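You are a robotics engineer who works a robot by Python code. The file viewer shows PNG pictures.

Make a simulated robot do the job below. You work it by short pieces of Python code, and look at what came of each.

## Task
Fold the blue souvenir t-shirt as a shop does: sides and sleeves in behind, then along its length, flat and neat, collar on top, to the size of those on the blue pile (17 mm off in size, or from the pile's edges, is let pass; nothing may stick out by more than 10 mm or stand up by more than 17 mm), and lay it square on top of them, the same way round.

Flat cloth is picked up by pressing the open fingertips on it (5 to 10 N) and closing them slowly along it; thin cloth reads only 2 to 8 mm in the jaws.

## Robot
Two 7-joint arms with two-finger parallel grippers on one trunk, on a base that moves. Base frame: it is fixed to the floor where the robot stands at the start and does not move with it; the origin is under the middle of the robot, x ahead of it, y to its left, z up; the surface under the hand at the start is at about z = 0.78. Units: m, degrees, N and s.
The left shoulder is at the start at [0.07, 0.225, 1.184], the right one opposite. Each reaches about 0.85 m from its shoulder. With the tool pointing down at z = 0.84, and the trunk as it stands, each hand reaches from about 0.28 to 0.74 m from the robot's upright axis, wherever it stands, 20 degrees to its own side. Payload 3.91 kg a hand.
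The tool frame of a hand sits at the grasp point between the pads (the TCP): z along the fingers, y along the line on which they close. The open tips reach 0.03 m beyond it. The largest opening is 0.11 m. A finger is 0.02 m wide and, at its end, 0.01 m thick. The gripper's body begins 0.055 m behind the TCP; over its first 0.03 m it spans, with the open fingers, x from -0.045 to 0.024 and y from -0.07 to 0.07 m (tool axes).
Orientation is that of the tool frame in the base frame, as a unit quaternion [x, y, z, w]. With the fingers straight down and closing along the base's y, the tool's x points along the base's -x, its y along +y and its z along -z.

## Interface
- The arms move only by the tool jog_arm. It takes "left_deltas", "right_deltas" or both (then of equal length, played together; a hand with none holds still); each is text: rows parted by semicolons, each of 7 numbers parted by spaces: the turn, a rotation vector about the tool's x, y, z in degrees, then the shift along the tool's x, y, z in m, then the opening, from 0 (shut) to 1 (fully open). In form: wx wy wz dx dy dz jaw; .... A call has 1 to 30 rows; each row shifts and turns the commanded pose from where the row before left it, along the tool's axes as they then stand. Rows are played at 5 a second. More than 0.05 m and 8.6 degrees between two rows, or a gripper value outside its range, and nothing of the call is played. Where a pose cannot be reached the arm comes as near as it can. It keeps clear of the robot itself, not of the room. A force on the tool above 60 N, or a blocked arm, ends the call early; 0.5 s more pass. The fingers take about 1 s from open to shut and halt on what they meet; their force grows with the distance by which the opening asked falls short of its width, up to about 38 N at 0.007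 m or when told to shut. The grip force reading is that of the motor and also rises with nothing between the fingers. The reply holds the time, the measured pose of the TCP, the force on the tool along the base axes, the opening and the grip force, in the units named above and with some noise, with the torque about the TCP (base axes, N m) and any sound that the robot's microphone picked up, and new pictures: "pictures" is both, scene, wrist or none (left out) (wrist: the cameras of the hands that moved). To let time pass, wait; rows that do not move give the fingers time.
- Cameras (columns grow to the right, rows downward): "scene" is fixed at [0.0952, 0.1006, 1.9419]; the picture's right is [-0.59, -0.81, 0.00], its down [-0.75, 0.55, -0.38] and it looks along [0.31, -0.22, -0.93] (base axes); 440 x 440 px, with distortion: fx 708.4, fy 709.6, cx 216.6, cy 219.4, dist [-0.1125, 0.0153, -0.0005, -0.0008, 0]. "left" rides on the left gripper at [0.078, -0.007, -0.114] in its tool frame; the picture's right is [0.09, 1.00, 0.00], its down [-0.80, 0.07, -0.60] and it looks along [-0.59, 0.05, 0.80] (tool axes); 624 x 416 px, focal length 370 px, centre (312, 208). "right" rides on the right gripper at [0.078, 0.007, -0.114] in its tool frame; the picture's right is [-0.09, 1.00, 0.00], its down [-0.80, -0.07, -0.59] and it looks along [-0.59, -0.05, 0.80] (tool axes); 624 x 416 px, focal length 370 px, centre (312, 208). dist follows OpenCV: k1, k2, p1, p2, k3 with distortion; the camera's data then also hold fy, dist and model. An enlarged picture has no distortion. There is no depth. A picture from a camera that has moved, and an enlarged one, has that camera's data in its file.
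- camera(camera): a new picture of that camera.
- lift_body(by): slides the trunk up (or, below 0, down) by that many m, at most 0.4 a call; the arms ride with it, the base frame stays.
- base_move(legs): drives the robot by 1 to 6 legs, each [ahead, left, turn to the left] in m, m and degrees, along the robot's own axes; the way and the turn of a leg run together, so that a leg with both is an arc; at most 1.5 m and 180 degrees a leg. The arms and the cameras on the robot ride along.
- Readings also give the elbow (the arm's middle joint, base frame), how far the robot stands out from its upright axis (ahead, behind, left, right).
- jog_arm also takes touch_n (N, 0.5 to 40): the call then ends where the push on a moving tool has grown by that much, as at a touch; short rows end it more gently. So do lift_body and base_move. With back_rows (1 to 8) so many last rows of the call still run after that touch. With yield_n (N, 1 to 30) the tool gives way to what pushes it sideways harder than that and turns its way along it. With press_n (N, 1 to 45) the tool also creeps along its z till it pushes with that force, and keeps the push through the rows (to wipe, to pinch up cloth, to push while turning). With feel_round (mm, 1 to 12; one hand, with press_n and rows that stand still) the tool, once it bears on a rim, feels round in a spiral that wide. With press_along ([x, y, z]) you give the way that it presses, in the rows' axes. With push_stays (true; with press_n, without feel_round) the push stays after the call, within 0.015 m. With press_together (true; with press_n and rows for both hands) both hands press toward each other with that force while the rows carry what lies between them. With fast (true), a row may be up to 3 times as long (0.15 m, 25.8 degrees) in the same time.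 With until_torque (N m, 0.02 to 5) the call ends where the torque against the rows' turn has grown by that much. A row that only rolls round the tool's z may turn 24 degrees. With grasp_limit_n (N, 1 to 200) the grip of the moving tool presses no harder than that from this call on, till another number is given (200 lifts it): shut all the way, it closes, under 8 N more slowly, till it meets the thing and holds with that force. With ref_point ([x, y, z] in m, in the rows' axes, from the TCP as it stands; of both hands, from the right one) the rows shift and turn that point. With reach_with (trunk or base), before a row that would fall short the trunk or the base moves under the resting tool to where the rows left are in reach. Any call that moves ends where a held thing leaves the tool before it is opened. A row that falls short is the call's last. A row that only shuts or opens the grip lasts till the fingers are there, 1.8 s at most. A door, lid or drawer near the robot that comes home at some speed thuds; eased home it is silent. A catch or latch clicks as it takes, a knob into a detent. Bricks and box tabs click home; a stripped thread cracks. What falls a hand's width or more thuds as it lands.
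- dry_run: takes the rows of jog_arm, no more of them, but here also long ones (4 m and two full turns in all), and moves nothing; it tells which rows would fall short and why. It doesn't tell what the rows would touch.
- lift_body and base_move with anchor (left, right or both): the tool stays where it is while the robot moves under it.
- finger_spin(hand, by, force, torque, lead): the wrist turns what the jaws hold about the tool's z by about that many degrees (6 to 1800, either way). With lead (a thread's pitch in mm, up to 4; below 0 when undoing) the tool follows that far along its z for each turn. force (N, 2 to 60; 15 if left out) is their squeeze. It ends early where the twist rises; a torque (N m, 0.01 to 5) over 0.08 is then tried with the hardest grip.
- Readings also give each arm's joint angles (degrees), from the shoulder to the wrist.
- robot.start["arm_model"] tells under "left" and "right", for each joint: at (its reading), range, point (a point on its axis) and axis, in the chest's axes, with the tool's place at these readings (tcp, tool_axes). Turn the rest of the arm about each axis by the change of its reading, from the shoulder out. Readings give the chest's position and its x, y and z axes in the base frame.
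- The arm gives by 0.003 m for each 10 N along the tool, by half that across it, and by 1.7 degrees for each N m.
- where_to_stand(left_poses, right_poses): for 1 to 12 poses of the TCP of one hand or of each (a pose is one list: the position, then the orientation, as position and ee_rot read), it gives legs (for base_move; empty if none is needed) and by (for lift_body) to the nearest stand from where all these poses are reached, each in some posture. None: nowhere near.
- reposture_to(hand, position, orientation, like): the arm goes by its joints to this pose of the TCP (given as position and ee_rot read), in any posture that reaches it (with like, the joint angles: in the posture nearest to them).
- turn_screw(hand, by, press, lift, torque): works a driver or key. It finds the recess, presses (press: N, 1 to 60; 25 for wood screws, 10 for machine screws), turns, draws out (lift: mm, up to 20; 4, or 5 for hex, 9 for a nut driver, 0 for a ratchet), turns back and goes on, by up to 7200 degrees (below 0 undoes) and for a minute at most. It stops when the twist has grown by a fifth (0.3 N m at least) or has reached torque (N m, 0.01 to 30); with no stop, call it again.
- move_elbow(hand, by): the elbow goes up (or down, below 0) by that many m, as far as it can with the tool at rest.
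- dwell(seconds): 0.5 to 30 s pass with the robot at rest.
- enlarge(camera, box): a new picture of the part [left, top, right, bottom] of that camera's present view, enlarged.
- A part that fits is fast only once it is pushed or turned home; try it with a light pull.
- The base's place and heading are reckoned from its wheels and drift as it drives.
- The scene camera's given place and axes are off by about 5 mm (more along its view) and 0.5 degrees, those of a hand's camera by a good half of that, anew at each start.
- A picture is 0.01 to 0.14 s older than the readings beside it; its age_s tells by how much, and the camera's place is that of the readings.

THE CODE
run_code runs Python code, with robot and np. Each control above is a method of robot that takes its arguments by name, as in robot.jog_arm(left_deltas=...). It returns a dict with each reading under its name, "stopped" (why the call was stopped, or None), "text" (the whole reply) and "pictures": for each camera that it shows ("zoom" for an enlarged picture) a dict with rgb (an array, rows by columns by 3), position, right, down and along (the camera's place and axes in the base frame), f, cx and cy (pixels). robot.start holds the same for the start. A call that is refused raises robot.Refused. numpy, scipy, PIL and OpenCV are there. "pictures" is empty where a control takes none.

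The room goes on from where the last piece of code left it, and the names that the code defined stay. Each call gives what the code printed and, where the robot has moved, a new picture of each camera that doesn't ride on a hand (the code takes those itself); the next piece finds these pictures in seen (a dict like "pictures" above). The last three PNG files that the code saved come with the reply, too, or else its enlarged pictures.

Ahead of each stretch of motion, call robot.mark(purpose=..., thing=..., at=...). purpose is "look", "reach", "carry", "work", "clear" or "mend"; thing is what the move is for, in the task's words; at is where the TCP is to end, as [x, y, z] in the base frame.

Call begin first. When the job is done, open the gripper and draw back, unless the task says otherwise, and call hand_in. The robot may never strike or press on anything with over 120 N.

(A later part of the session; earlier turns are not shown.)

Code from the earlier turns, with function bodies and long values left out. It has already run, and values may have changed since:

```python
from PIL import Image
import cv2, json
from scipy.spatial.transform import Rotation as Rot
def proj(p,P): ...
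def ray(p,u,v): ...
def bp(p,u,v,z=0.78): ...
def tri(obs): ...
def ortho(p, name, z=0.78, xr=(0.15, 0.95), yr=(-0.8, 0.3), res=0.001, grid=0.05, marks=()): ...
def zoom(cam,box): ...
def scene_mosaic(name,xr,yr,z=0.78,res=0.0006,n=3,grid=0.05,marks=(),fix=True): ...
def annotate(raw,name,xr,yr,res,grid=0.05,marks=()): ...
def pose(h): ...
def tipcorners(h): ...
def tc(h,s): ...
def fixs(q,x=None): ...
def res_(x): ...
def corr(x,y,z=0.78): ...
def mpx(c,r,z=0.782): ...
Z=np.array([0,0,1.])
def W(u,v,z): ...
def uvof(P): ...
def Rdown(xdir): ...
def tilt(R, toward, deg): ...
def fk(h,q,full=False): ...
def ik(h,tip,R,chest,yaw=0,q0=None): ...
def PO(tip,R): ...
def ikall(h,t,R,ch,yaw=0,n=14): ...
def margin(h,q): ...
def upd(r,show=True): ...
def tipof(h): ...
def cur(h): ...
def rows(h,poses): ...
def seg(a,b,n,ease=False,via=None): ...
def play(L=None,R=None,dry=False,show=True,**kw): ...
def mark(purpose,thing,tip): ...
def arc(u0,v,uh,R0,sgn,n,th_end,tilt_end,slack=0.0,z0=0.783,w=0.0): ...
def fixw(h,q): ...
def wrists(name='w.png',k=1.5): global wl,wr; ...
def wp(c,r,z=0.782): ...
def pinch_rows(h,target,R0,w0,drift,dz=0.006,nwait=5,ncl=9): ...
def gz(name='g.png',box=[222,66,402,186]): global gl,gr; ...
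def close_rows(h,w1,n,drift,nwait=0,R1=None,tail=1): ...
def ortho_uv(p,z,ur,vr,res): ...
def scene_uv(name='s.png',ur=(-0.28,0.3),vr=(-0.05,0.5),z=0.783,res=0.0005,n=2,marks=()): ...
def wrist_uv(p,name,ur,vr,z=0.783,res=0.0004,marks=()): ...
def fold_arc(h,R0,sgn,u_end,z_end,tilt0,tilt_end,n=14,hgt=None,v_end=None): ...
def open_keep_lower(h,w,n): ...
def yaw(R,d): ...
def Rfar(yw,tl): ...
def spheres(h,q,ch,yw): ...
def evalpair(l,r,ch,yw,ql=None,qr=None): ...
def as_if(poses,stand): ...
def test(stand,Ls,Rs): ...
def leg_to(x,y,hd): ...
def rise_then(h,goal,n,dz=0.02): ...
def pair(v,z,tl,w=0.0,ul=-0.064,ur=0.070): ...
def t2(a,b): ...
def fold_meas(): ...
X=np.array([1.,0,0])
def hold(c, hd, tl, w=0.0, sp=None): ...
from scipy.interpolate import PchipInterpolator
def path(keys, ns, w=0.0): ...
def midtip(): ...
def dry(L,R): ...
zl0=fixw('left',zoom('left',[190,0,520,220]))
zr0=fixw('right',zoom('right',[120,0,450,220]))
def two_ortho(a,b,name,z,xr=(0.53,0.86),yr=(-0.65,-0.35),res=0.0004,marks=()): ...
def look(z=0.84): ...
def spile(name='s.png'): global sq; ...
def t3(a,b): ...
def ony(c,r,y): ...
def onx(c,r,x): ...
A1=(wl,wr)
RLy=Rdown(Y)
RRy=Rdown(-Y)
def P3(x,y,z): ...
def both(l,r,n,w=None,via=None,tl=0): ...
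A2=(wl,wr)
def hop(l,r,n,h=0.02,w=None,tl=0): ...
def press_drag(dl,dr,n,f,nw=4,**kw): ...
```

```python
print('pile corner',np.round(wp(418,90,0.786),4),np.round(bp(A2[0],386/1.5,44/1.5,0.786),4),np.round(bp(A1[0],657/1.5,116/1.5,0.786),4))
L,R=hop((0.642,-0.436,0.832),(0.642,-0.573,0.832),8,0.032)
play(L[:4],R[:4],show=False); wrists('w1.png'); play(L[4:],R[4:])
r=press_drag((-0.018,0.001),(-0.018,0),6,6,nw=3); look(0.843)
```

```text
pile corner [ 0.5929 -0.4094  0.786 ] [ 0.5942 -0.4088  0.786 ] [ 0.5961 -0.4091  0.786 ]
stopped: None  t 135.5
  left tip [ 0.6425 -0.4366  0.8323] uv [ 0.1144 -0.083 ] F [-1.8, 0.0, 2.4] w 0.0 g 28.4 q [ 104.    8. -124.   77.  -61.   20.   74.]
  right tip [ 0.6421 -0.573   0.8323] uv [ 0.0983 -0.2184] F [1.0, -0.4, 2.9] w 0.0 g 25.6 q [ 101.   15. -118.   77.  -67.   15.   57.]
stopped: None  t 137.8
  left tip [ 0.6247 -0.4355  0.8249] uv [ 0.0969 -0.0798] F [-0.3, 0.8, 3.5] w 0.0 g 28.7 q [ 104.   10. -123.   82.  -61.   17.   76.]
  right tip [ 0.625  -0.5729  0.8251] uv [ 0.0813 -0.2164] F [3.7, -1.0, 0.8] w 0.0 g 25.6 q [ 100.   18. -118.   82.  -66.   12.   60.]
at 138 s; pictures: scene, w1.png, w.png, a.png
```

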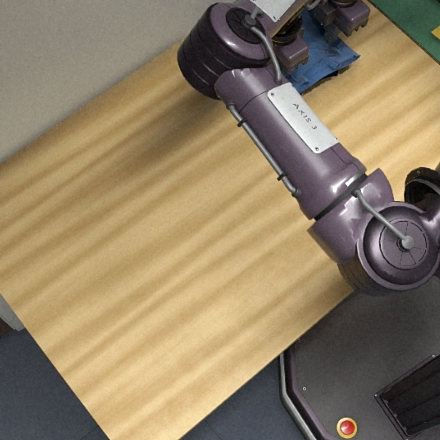

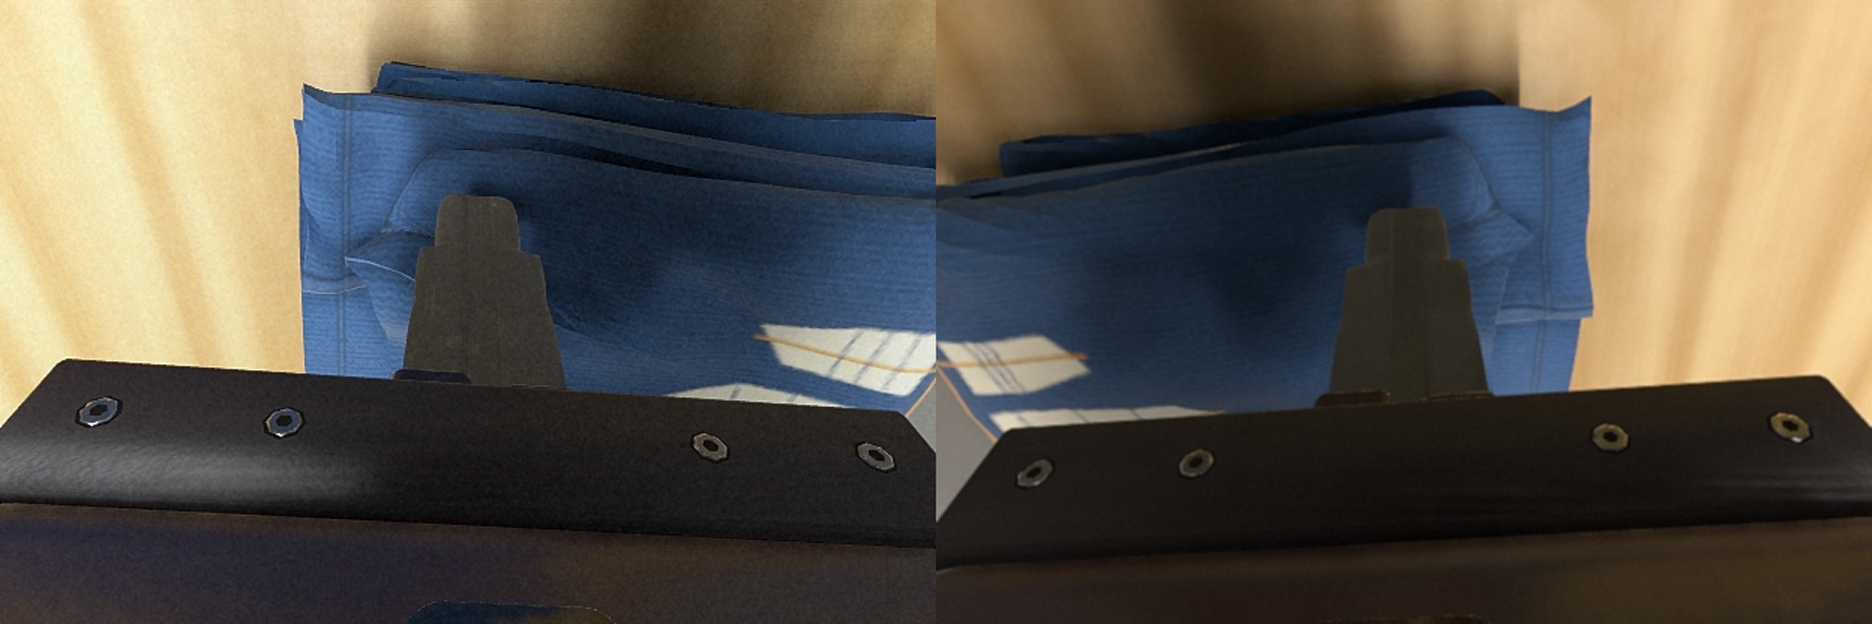

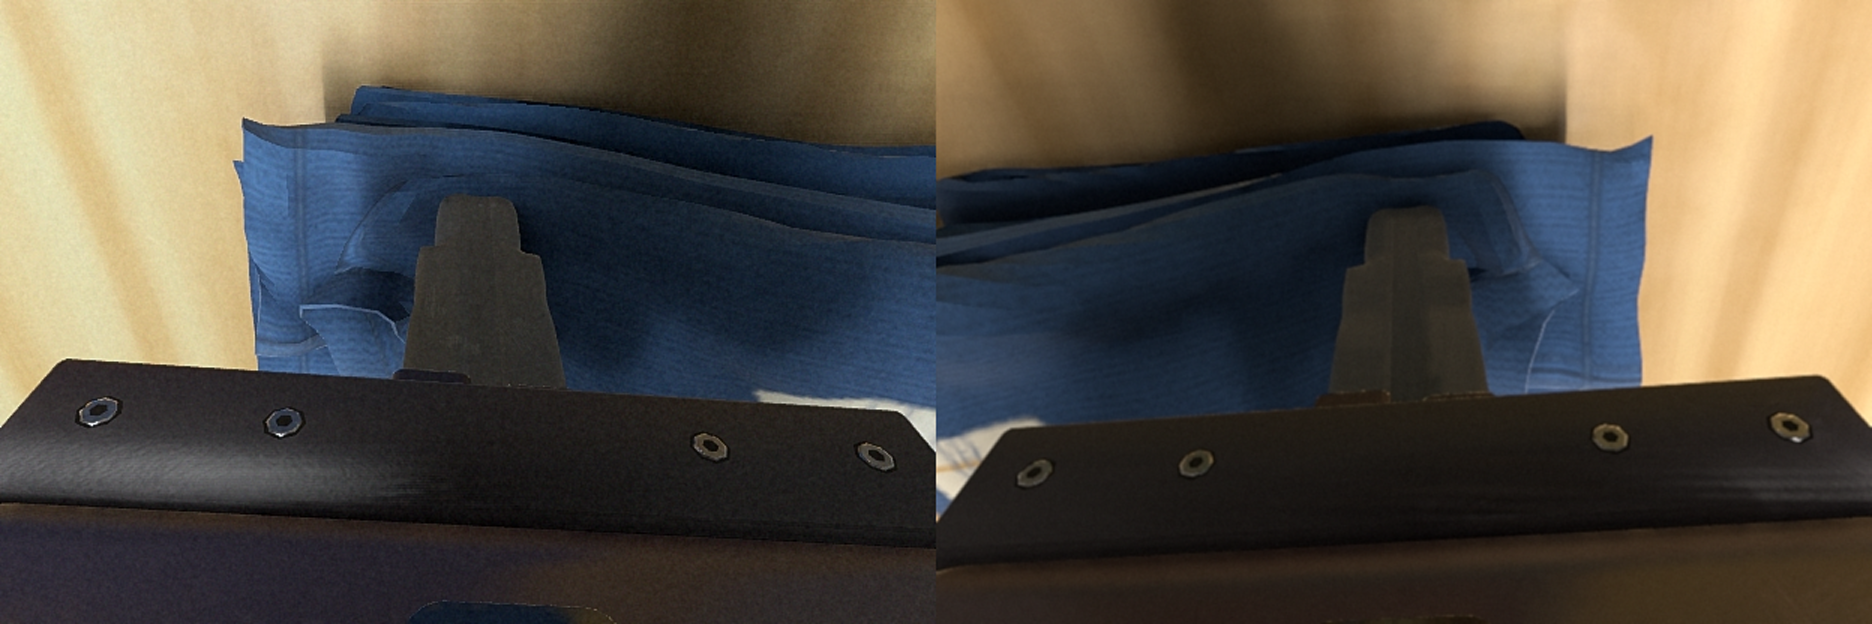

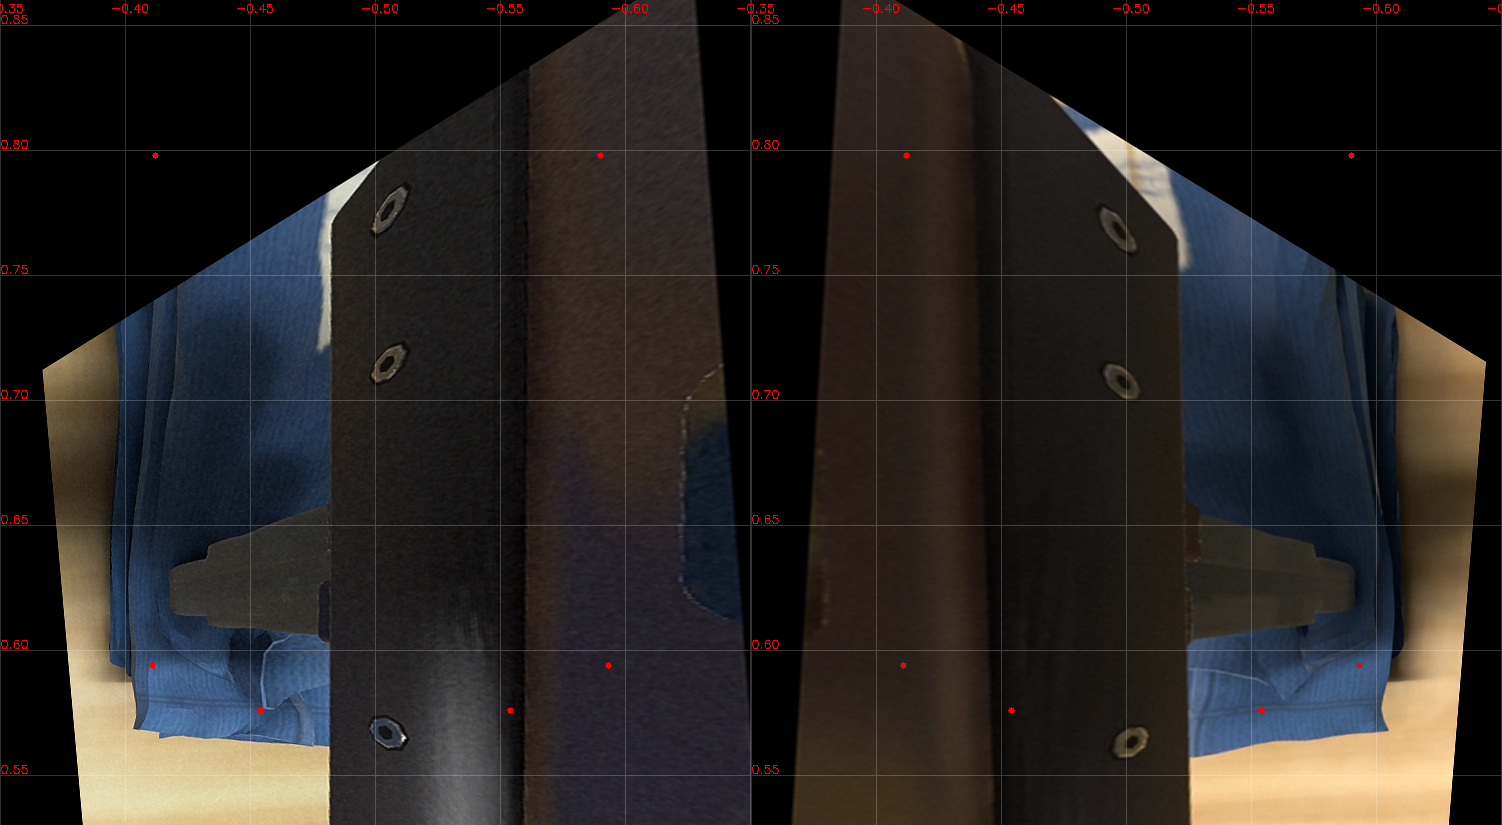

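```python
play(*both((0.608,-0.435,0.823),(0.608,-0.573,0.823),6)); wrists('w1.png')
keys=[[*midtip(),0,0,0.0],[0.604,-0.504,0.862,0,4,0.0],[0.57,-0.504,0.885,0,22,0.025]]
SP=0.136
L,R=path(keys,[0,3,7])
if dry(L,R):
    mark('mend','shoulders of the folded blue t-shirt',P3(0.545,-0.504,0.85))
    play(L,R); look(0.843)
```

```text
stopped: None  t 139.7
  left tip [ 0.6076 -0.4347  0.8234] uv [ 0.08   -0.0771] F [1.6, 0.6, 1.9] w 0.0 g 28.7 q [ 104.   12. -122.   86.  -62.   15.   79.]
  right tip [ 0.6077 -0.5738  0.8234] uv [ 0.0641 -0.2153] F [3.4, 0.3, 2.9] w 0.0 g 25.2 q [ 100.   19. -117.   86.  -67.   11.   62.]
every row is in reach
stopped: None  t 142.6
  left tip [ 0.5703 -0.4356  0.8853] uv [ 0.0428 -0.0736] F [-2.5, 0.9, -0.3] w 0.0248 g 0.1 q [ 114.   16. -118.  114.  -65.   -9.  100.]
  right tip [ 0.5699 -0.572   0.8843] uv [ 0.0267 -0.2091] F [0.5, -0.6, 1.5] w 0.025 g 0.1 q [ 109.   31. -115.  118.  -66.  -14.   80.]
at 143 s; pictures: scene, w1.png, w.png, a.png
```

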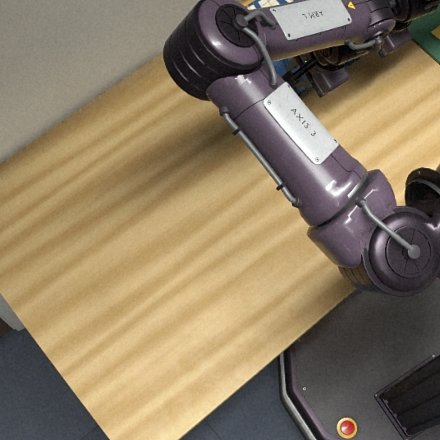

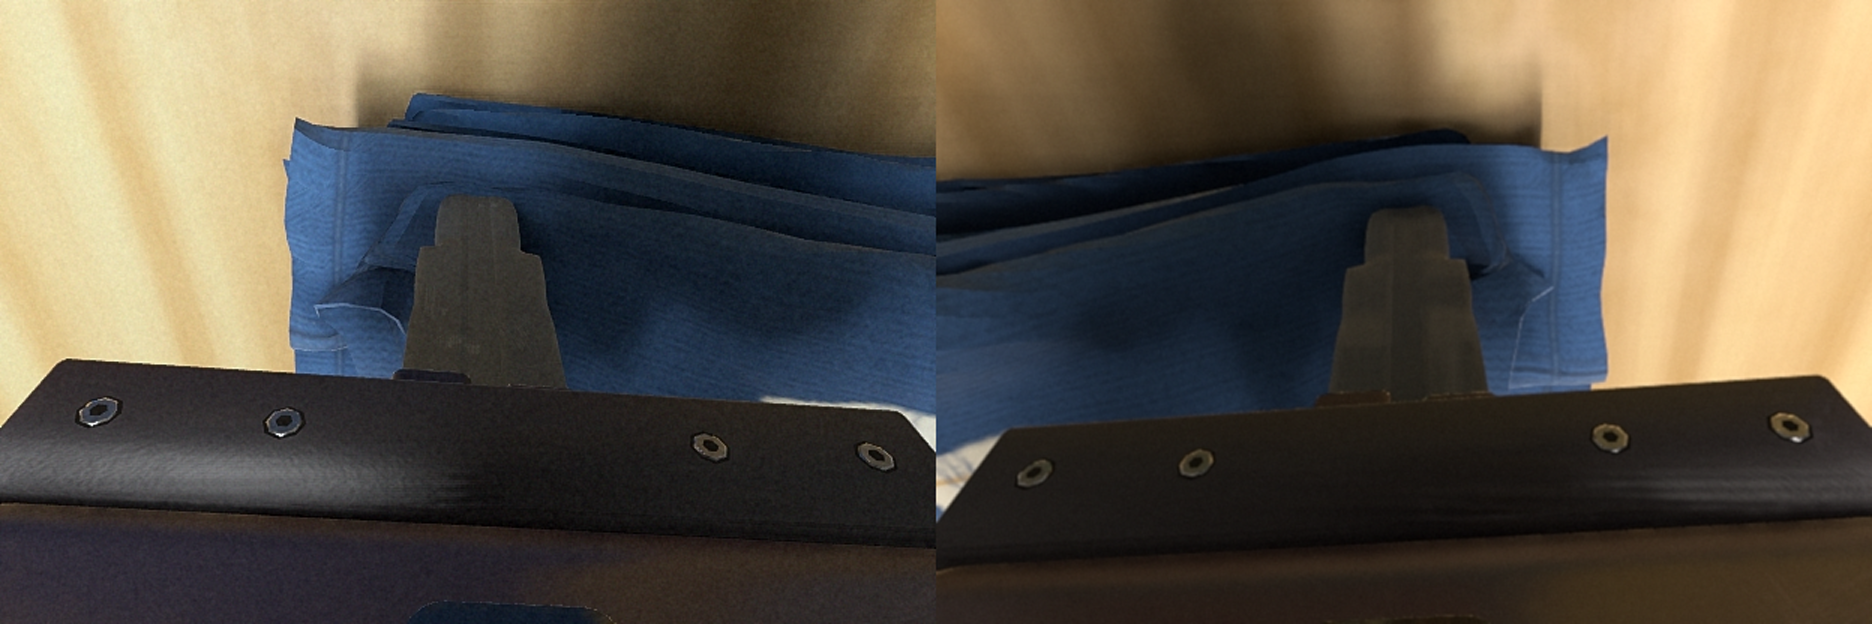

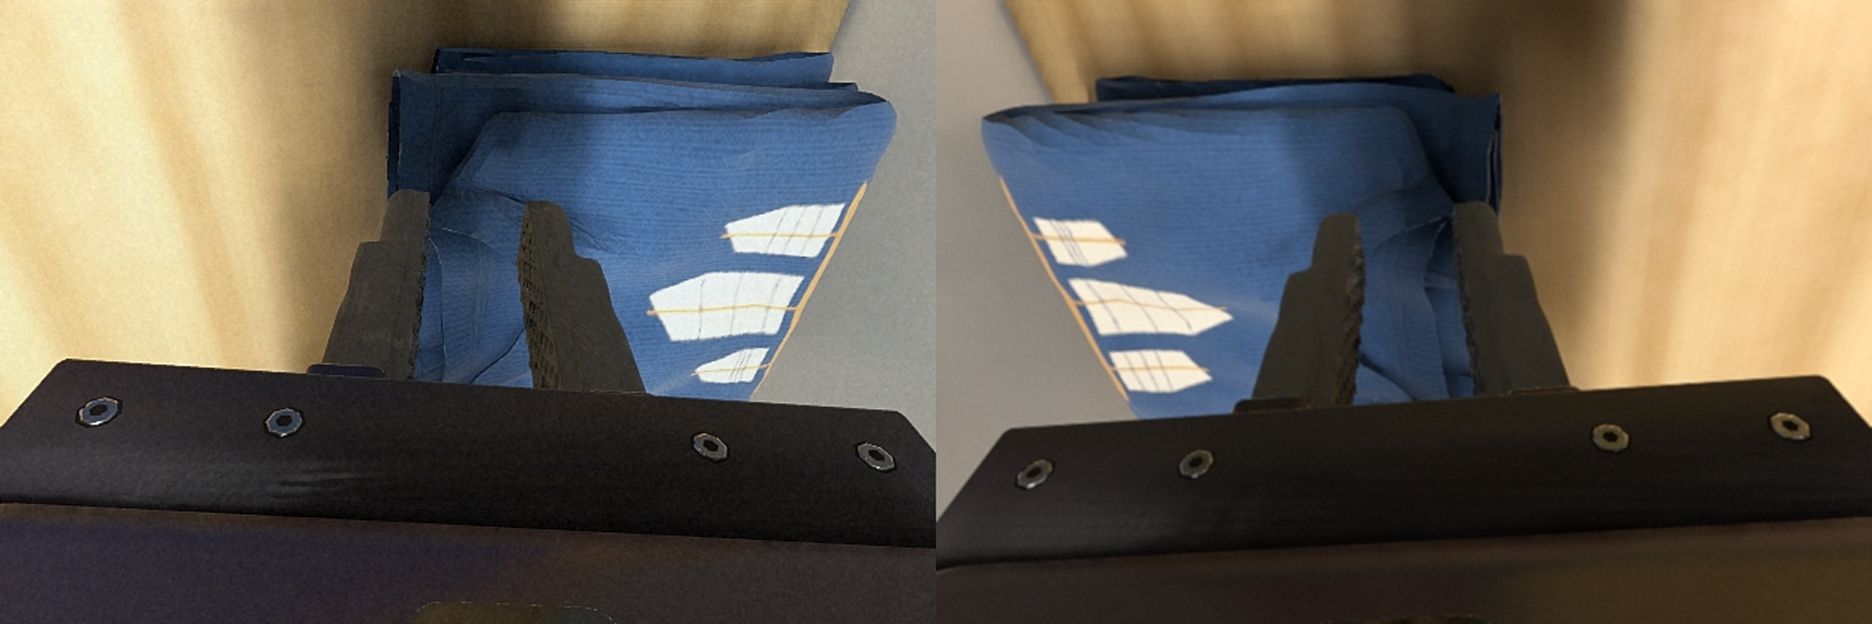

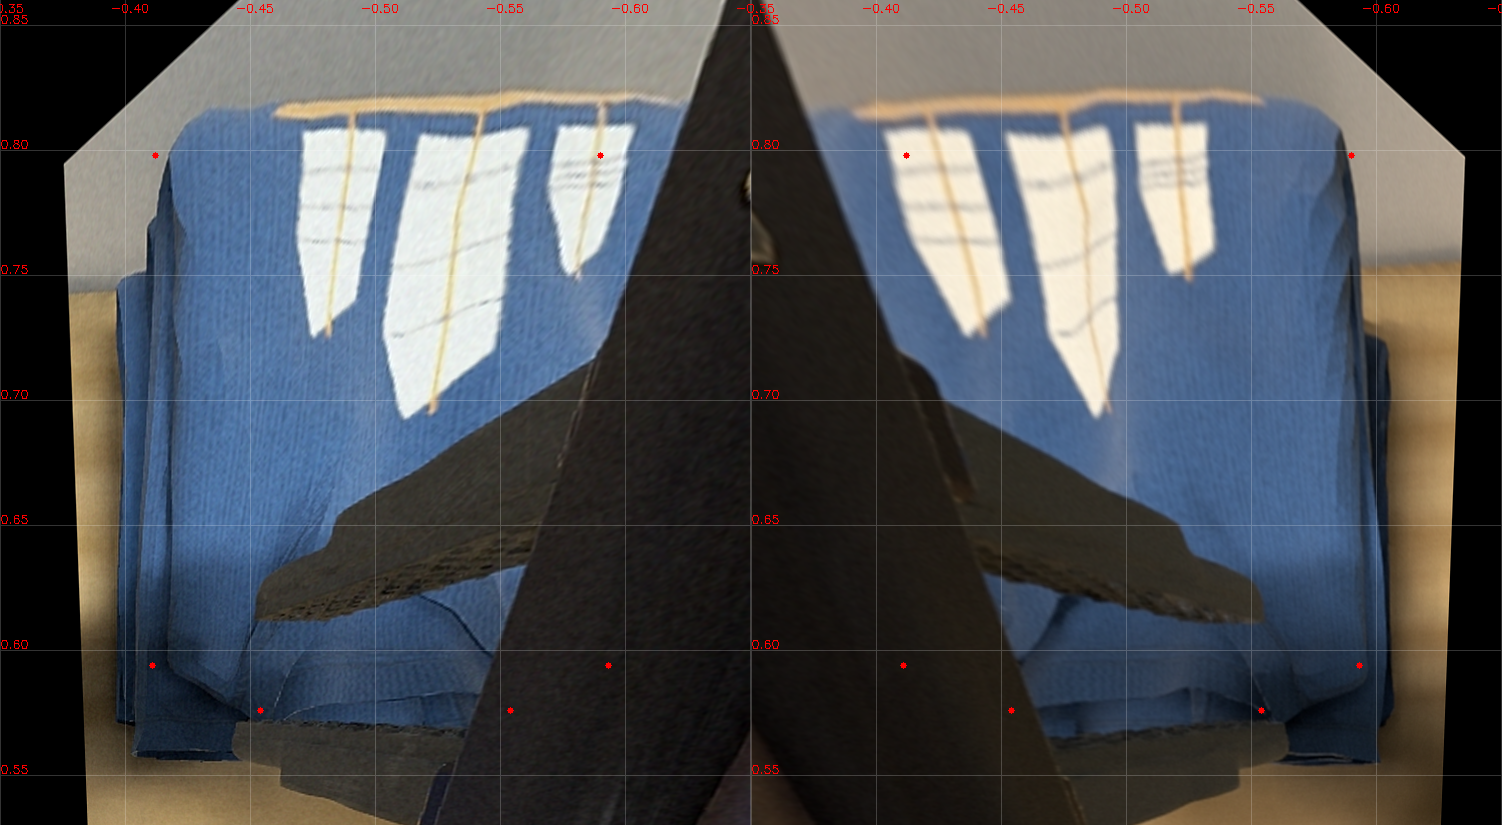

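```python
for n,a_,b_ in [('mast1',(721,237),(1210,373)),('mast2',(646,312),(1228,310)),('mast3',(690,372),(1126,242)),('foot2',(797,308),(1062,303)),('foot1',(835,233),(1103,368))]: print(n,t3(a_,b_))
def wmos(h):
    # sharper picture of a hand camera from enlarged parts
    return [fixw(h,zoom(h,b)) for b in ([0,0,330,220],[294,0,624,220],[0,90,330,310],[294,90,624,310])]
def omos(qs,z,xr,yr,res):
    xs=np.arange(xr[1],xr[0],-res); ys=np.arange(yr[1],yr[0],-res); A_,B_=np.meshgrid(xs,ys,indexing='ij'); P=np.stack([A_,B_,np.full_like(A_,z)],-1); acc=0;wt=0
    for q in qs:
        uv=proj(q,P).astype(np.float32); H,Wd=q['rgb'].shape[:2]; w=np.clip(np.minimum(np.minimum(uv[...,0],Wd-1-uv[...,0]),np.minimum(uv[...,1],H-1-uv[...,1])),0,40)[...,None]
        acc=acc+cv2.remap(q['rgb'],uv[...,0],uv[...,1],cv2.INTER_LINEAR)*w; wt=wt+w
    return (acc/np.maximum(wt,1e-6)).astype(np.uint8)
gz(box=[212,20,412,153]); a=np.array(Image.open('g.png'))
gl=fixw('left',zoom('left',[230,30,410,150])); gr=fixw('right',zoom('right',[230,35,410,155]))
im=np.hstack([gl['rgb'],gr['rgb']]).astype(float); im=255*(im/255)**0.6
Image.fromarray(cv2.resize(im.astype(np.uint8),None,fx=1.5,fy=1.5,interpolation=cv2.INTER_CUBIC)).save('g.png'); spile()
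```

```text
mast1 (array([ 0.6985, -0.4664,  0.8648]), [array([-0.6, -0.2]), array([-0.5,  0.2])])
mast2 (array([ 0.6769, -0.5071,  0.8595]), [array([-0.1, -0. ]), array([-0.1,  0. ])])
mast3 (array([ 0.71  , -0.5447,  0.8702]), [array([-0.1, -0. ]), array([-0.1,  0. ])])
foot2 (array([ 0.7604, -0.509 ,  0.8772]), [array([2.7, 1.2]), array([ 2.9, -1.1])])
foot1 (array([ 0.7582, -0.466 ,  0.8766]), [array([2.6, 0.9]), array([ 2.1, -0.9])])
at 143 s; pictures: g.png, s.png
```

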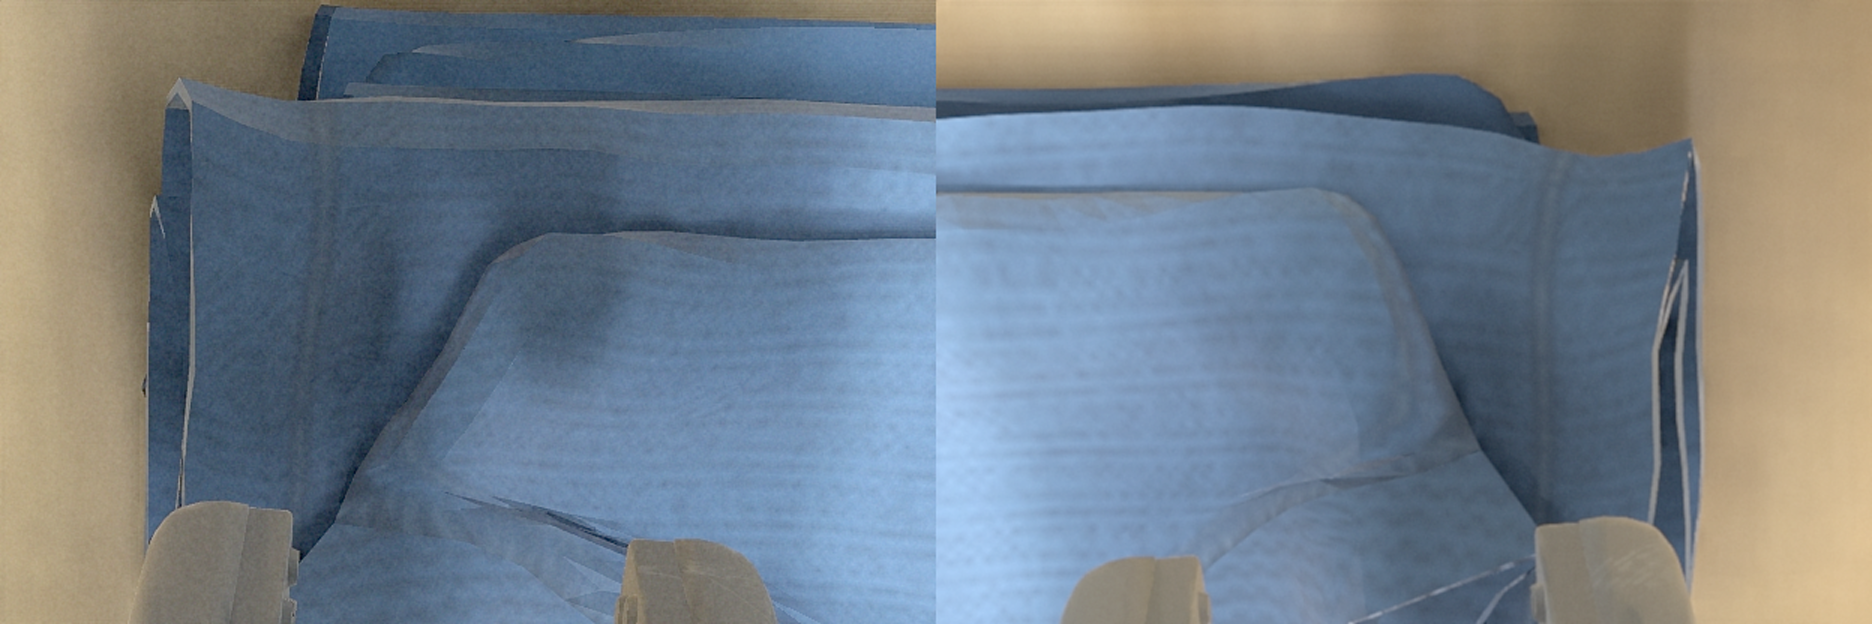

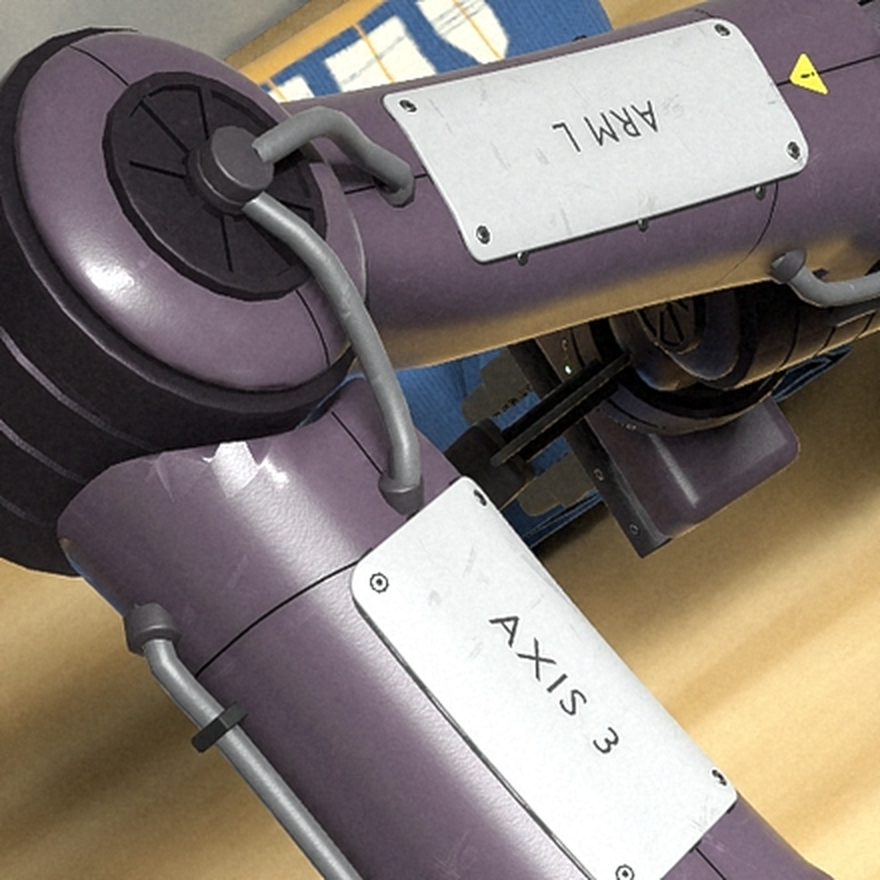

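```python
def hmap(QA,QB,xr=(0.54,0.81),yr=(-0.61,-0.39),zs=np.arange(0.825,0.895,0.0007),res=0.0005,win=8):
    def prep(im):
        g=np.log(im.astype(np.float32).mean(2)+5); return np.clip(cv2.GaussianBlur(g,(0,0),1.2)-cv2.GaussianBlur(g,(0,0),5),-0.08,0.08)
    sc=[]; G=lambda a:cv2.GaussianBlur(a,(0,0),win)
    for z in zs:
        a=prep(omos(QA,z,xr,yr,res)); b=prep(omos(QB,z,xr,yr,res))
        sc.append(cv2.GaussianBlur(G(a*b)/np.sqrt(G(a*a)*G(b*b)+1e-12),(0,0),6))
    sc=np.array(sc); H=zs[sc.argmax(0)]; C=sc.max(0)
    ys=np.arange(-0.42,-0.595,-0.015); print('   x\\y',' '.join('%4d'%round(-y*1000) for y in ys))
    for x in np.arange(0.795,0.55,-0.015):
        r=int((xr[1]-x)/res); print('%.3f '%x,' '.join(('%4d'%round((H[r,c]-0.78)*1000) if C[r,c]>0.4 else '   .') for c in [int((yr[1]-y)/res) for y in ys]))
    return H,C
QL=wmos('left'); QR=wmos('right'); H,C=hmap(QL,QR)
print('pile before'); _=hmap([zl0],[zr0],zs=np.arange(0.815,0.86,0.0007))
```

```text
x\y  420  435  450  465  480  495  510  525  540  555  570  585
0.795     .    .    .   81   81   82    .   83   80   81   51   50
0.780    70    .   88   89   88   89   91   91   90   86   86   51
0.765    69   95   94   93   96   95   95   96   97   97   95   67
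0.750    81    .   95   67  102   95   95   96   97   97    .   76
0.735    78    .   93   66   89   88   81   93   95   95    .   71
0.720    72    .   90   67   85   84   80   92   93   91    .    .
0.705     .    .   99   84   82   81  112   91   93   98    .    .
0.690     .    .   97   84    .   79    .   89  110    .    .    .
0.675     .  114    .  107    .   77    .    .  107    .    .    .
0.660     .  114    .  107  102    .    .    .  106    .    .    .
0.645     .    .    .    .    .    .    .    .    .    .    .    .
0.630    79    .    .    .    .    .    .    .    .    .    .    .
0.615     .    .   51    .    .   75    .    .    .   49    .    .
0.600     .    .    .    .    .   66   73    .    .    .    .    .
0.585     .    .    .    .   66    .  102   70    .    .    .    .
0.570     .    .    .    .   50    .    .   69    .    .    .    .
0.555     .    .    .    .    .    .    .    .    .    .    .    .
pile before
   x\y  420  435  450  465  480  495  510  525  540  555  570  585
0.795    55   55    .   35   44   41   53   50   53   57   47   49
0.780     .   59   57   55   53   53   54   54   58   57   57   51
0.765     .   57   57   54   53   52   53   53   55   57    .    .
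0.750     .   57   56   53   52   51   52   53   55   58    .    .
0.735     .   57   55   53   53   52   53   53   55    .    .    .
0.720     .    .   55   55   53   53   53   53    .    .    .    .
0.705     .    .    .    .   53   53   45    .    .    .    .    .
0.690     .    .    .    .    .    .    .    .    .    .    .    .
0.675     .    .    .    .    .    .    .    .    .    .    .    .
0.660     .    .    .    .    .    .    .    .    .    .    .    .
0.645     .    .    .    .    .    .    .    .    .    .    .    .
0.630     .    .    .    .    .    .    .    .    .    .    .    .
0.615     .    .    .    .    .    .    .    .   77    .    .    .
0.600     .    .    .    .    .    .    .    .    .    .    .    .
0.585     .    .    .   53   41    .    .    .    .    .   43   44
0.570    56   56   35   52   38    .    .    .    .   35   42    .
0.555     .    .    .    .    .    .    .    .    .    .    .    .
at 143 s; pictures: 426_zoom.png, 427_zoom.png, 428_zoom.png
```

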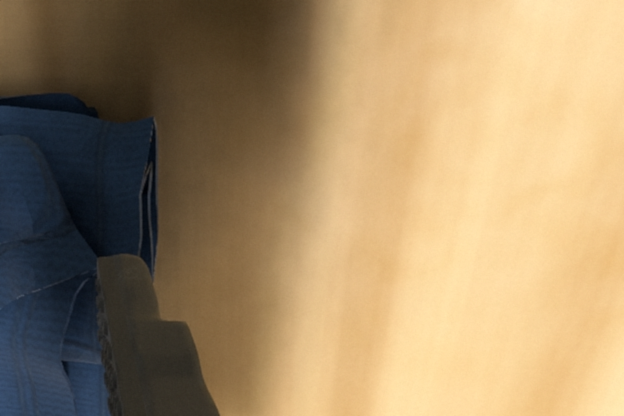

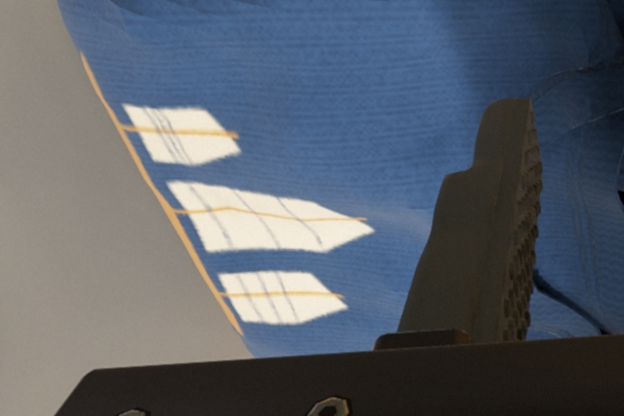

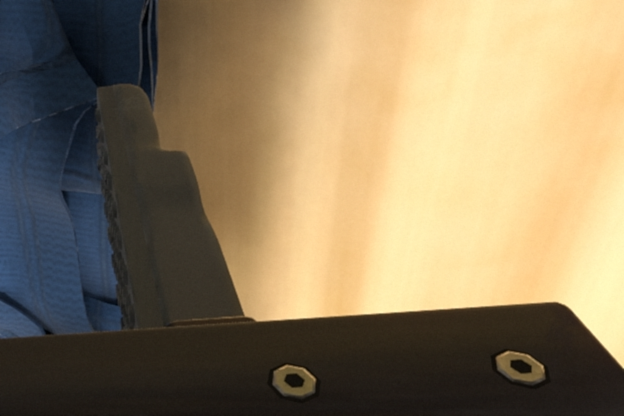

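```python
print('fold now',[np.round(bp(sq,c/2,r/2,0.866),4) for c,r in [(215,62),(260,32),(305,5)]], 'mast3 scene',np.round(bp(sq,505/2,62/2,0.870),4))
q=fixs(zoom('scene',[225,0,285,40])); Image.fromarray(q['rgb']).resize((880,880),Image.LANCZOS).save('s.png')
for tl in (70,60,52):
    P=[hold([0.53,-0.505,0.85],0,tl,0.03,0.136),hold([0.585,-0.505,0.84],0,tl,0.03,0.136)]
    print(tl,end=' '); dry(seg(cur('left'),P[0][0],6)+[P[1][0]],seg(cur('right'),P[0][1],6)+[P[1][1]])
```

```text
fold now [array([ 0.7743, -0.4591,  0.866 ]), array([ 0.7755, -0.4808,  0.866 ]), array([ 0.7755, -0.5018,  0.866 ])] mast3 scene [ 0.7091 -0.5431  0.87  ]
70 left hand would fall short: row 4, 5, 6, 7 (row 4: the arm would meet the other arm; short by 0.005 m and 3.0 degrees; another posture of the arm reaches the last pose; with reach_with the robot looks for a place from which the rows are in reach)
60 left hand would fall short: row 5, 6, 7 (row 5: the arm would meet the other arm; short by 0.007 m and 4.0 degrees; another posture of the arm reaches the last pose; with reach_with the robot looks for a place from which the rows are in reach)
52 left hand would fall short: row 6 (row 6: the arm would meet the other arm; short by 0.006 m and 3.0 degrees; another posture of the arm reaches the last pose; with reach_with the robot looks for a place from which the rows are in reach)
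at 143 s; pictures: scene, s.png
```

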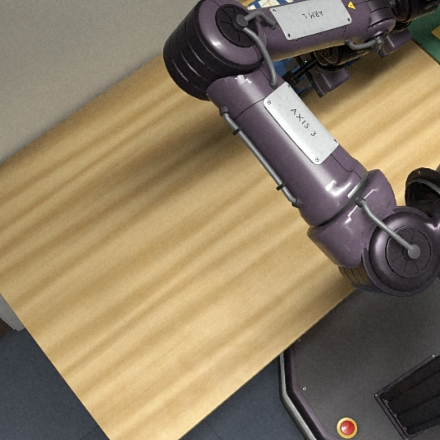

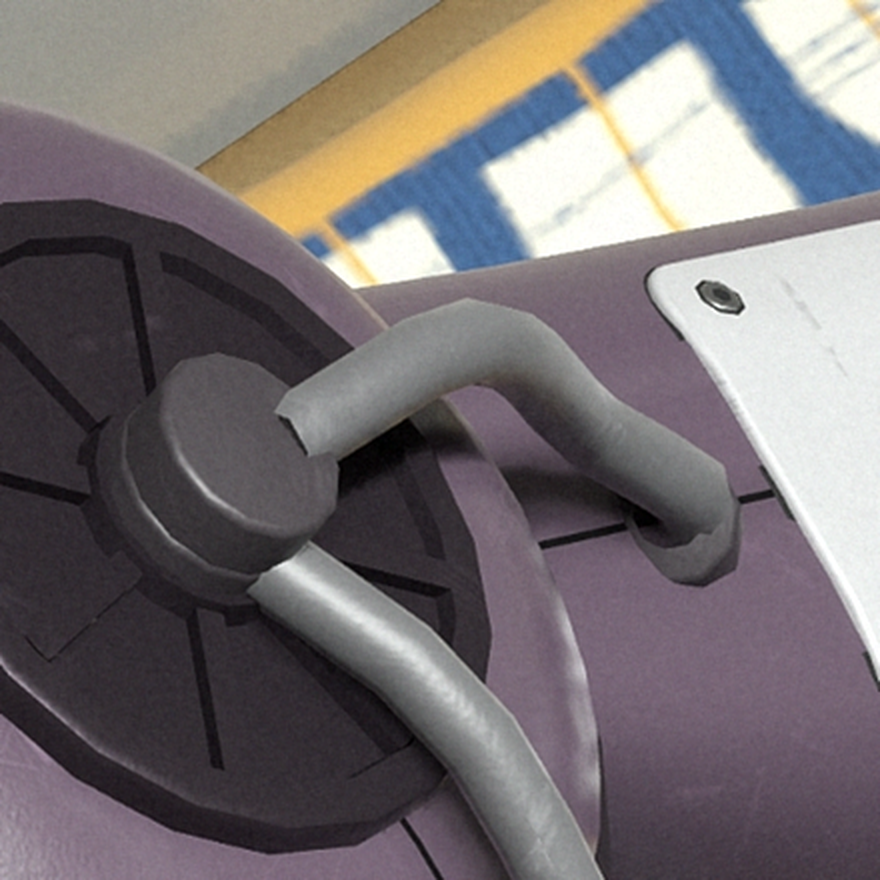

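```python
def hold2(k):
    x,y,z,hd,tl,w,sp,spl=k; l,r=hold([x,y,z],hd,tl,w,sp); Ry=Rot.from_euler('y',-spl,degrees=True)
    return (l[0],l[1]*Ry,w),(r[0],r[1]*Ry,w)
def path2(keys,ns):
    f=PchipInterpolator(ns,np.array(keys,float)); P=[hold2(k) for k in f(np.arange(1,ns[-1]+1))]
    return [p[0] for p in P],[p[1] for p in P]
def lowkey(x,z,tl,w,y=-0.5075,sp=0.135,spl=8,hd=0):
    # key from the place of the lower finger's pad corner
    g=w/2+0.001; t=np.radians(tl); return [x+g*np.cos(t),y,z+g*np.sin(t),hd,tl,w,sp,spl]
print(hold2([0.55,-0.5,0.85,0,60,0,0.135,8])[0][1].apply([0,0,1]))
KEY=[*midtip(),0,22,0.025,0.136,0]
keys=[KEY,lowkey(0.558,0.858,56,0.030),lowkey(0.563,0.836,58,0.030)]
L,R=path2(keys,[0,7,10])
if dry(L,R):
    mark('mend','shoulders of the folded blue t-shirt',P3(0.593,-0.5075,0.843))
    play(L,R); KEY=keys[-1]; wrists()
def gzb(box=[222,66,402,186],name='g.png'):
    global gl,gr
    gl=fixw('left',zoom('left',box)); gr=fixw('right',zoom('right',box))
    im=np.hstack([gl['rgb'],gr['rgb']]).astype(float); im=255*(im/255)**0.65
    Image.fromarray(cv2.resize(im.astype(np.uint8),None,fx=1.5,fy=1.5,interpolation=cv2.INTER_CUBIC)).save(name)
gzb([207,60,417,200])
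```

```text
[ 0.8575973  -0.1391731  -0.49513403]
every row is in reach
stopped: None  t 145.1
  left tip [ 0.5717 -0.4402  0.8488] uv [ 0.0437 -0.0784] F [-1.0, 0.3, -0.4] w 0.0307 g 0.1 q [ 102.   -3. -134.  119.  -79.  -62.  136.]
  right tip [ 0.5717 -0.5758  0.8496] uv [ 0.0281 -0.2132] F [-0.5, -2.1, 2.3] w 0.029 g 0.0 q [  96.   41. -148.  128.   30.  -63.    9.]
at 145 s; pictures: scene, w.png, g.png
```

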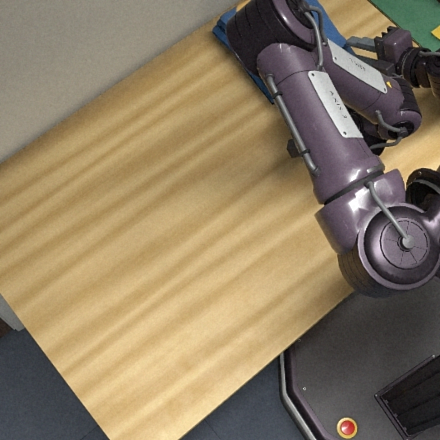

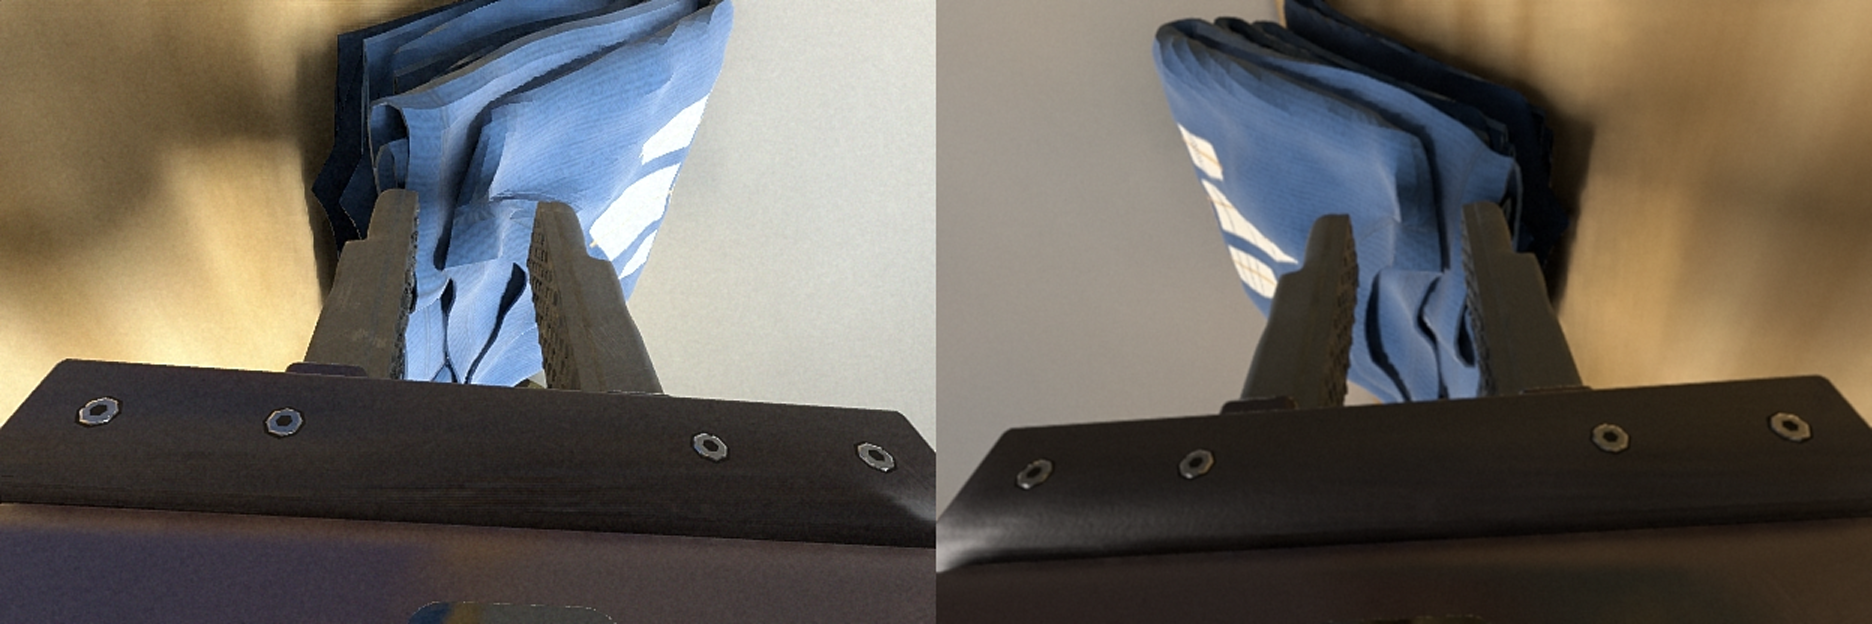

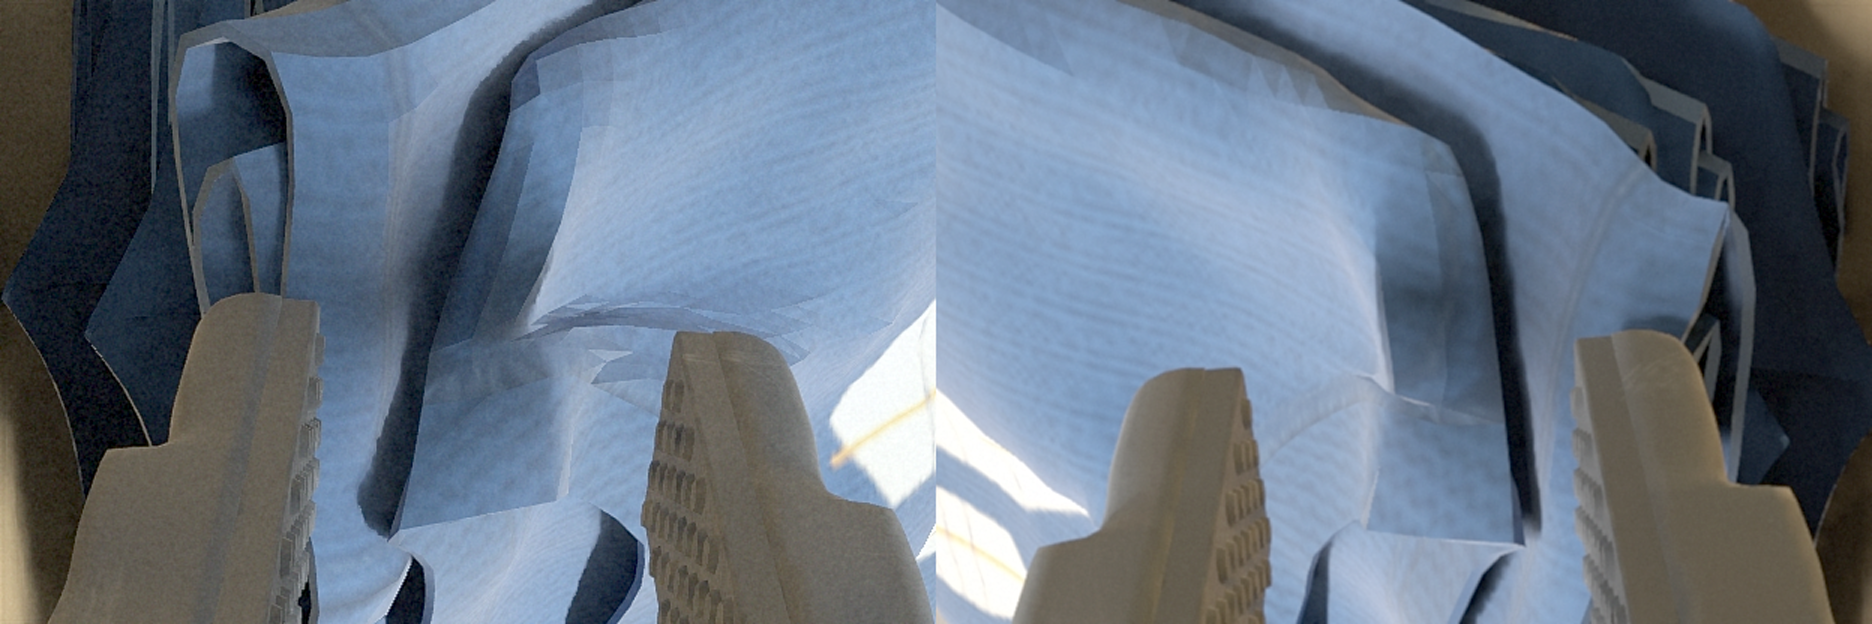

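```python
keys=[KEY,lowkey(0.571,0.832,58,0.030),lowkey(0.582,0.833,59,0.030),lowkey(0.593,0.836,60,0.030)]
L,R=path2(keys,[0,2,4,7])
if dry(L,R):
    play(L,R); KEY=keys[-1]; wrists(); gzb([207,60,417,200])
```

```text
every row is in reach
stopped: None  t 147.3
  left tip [ 0.6012 -0.4403  0.8502] uv [ 0.073 -0.082] F [-3.0, 0.9, -1.4] w 0.0307 g 0.1 q [ 104.   -2. -136.  116.  -70.  -62.  127.]
  right tip [ 0.6005 -0.5744  0.8498] uv [ 0.0569 -0.2151] F [-0.9, -1.8, 1.5] w 0.029 g 0.1 q [  84.   47. -133.  124.   28.  -59.   -1.]
at 147 s; pictures: scene, w.png, g.png
```

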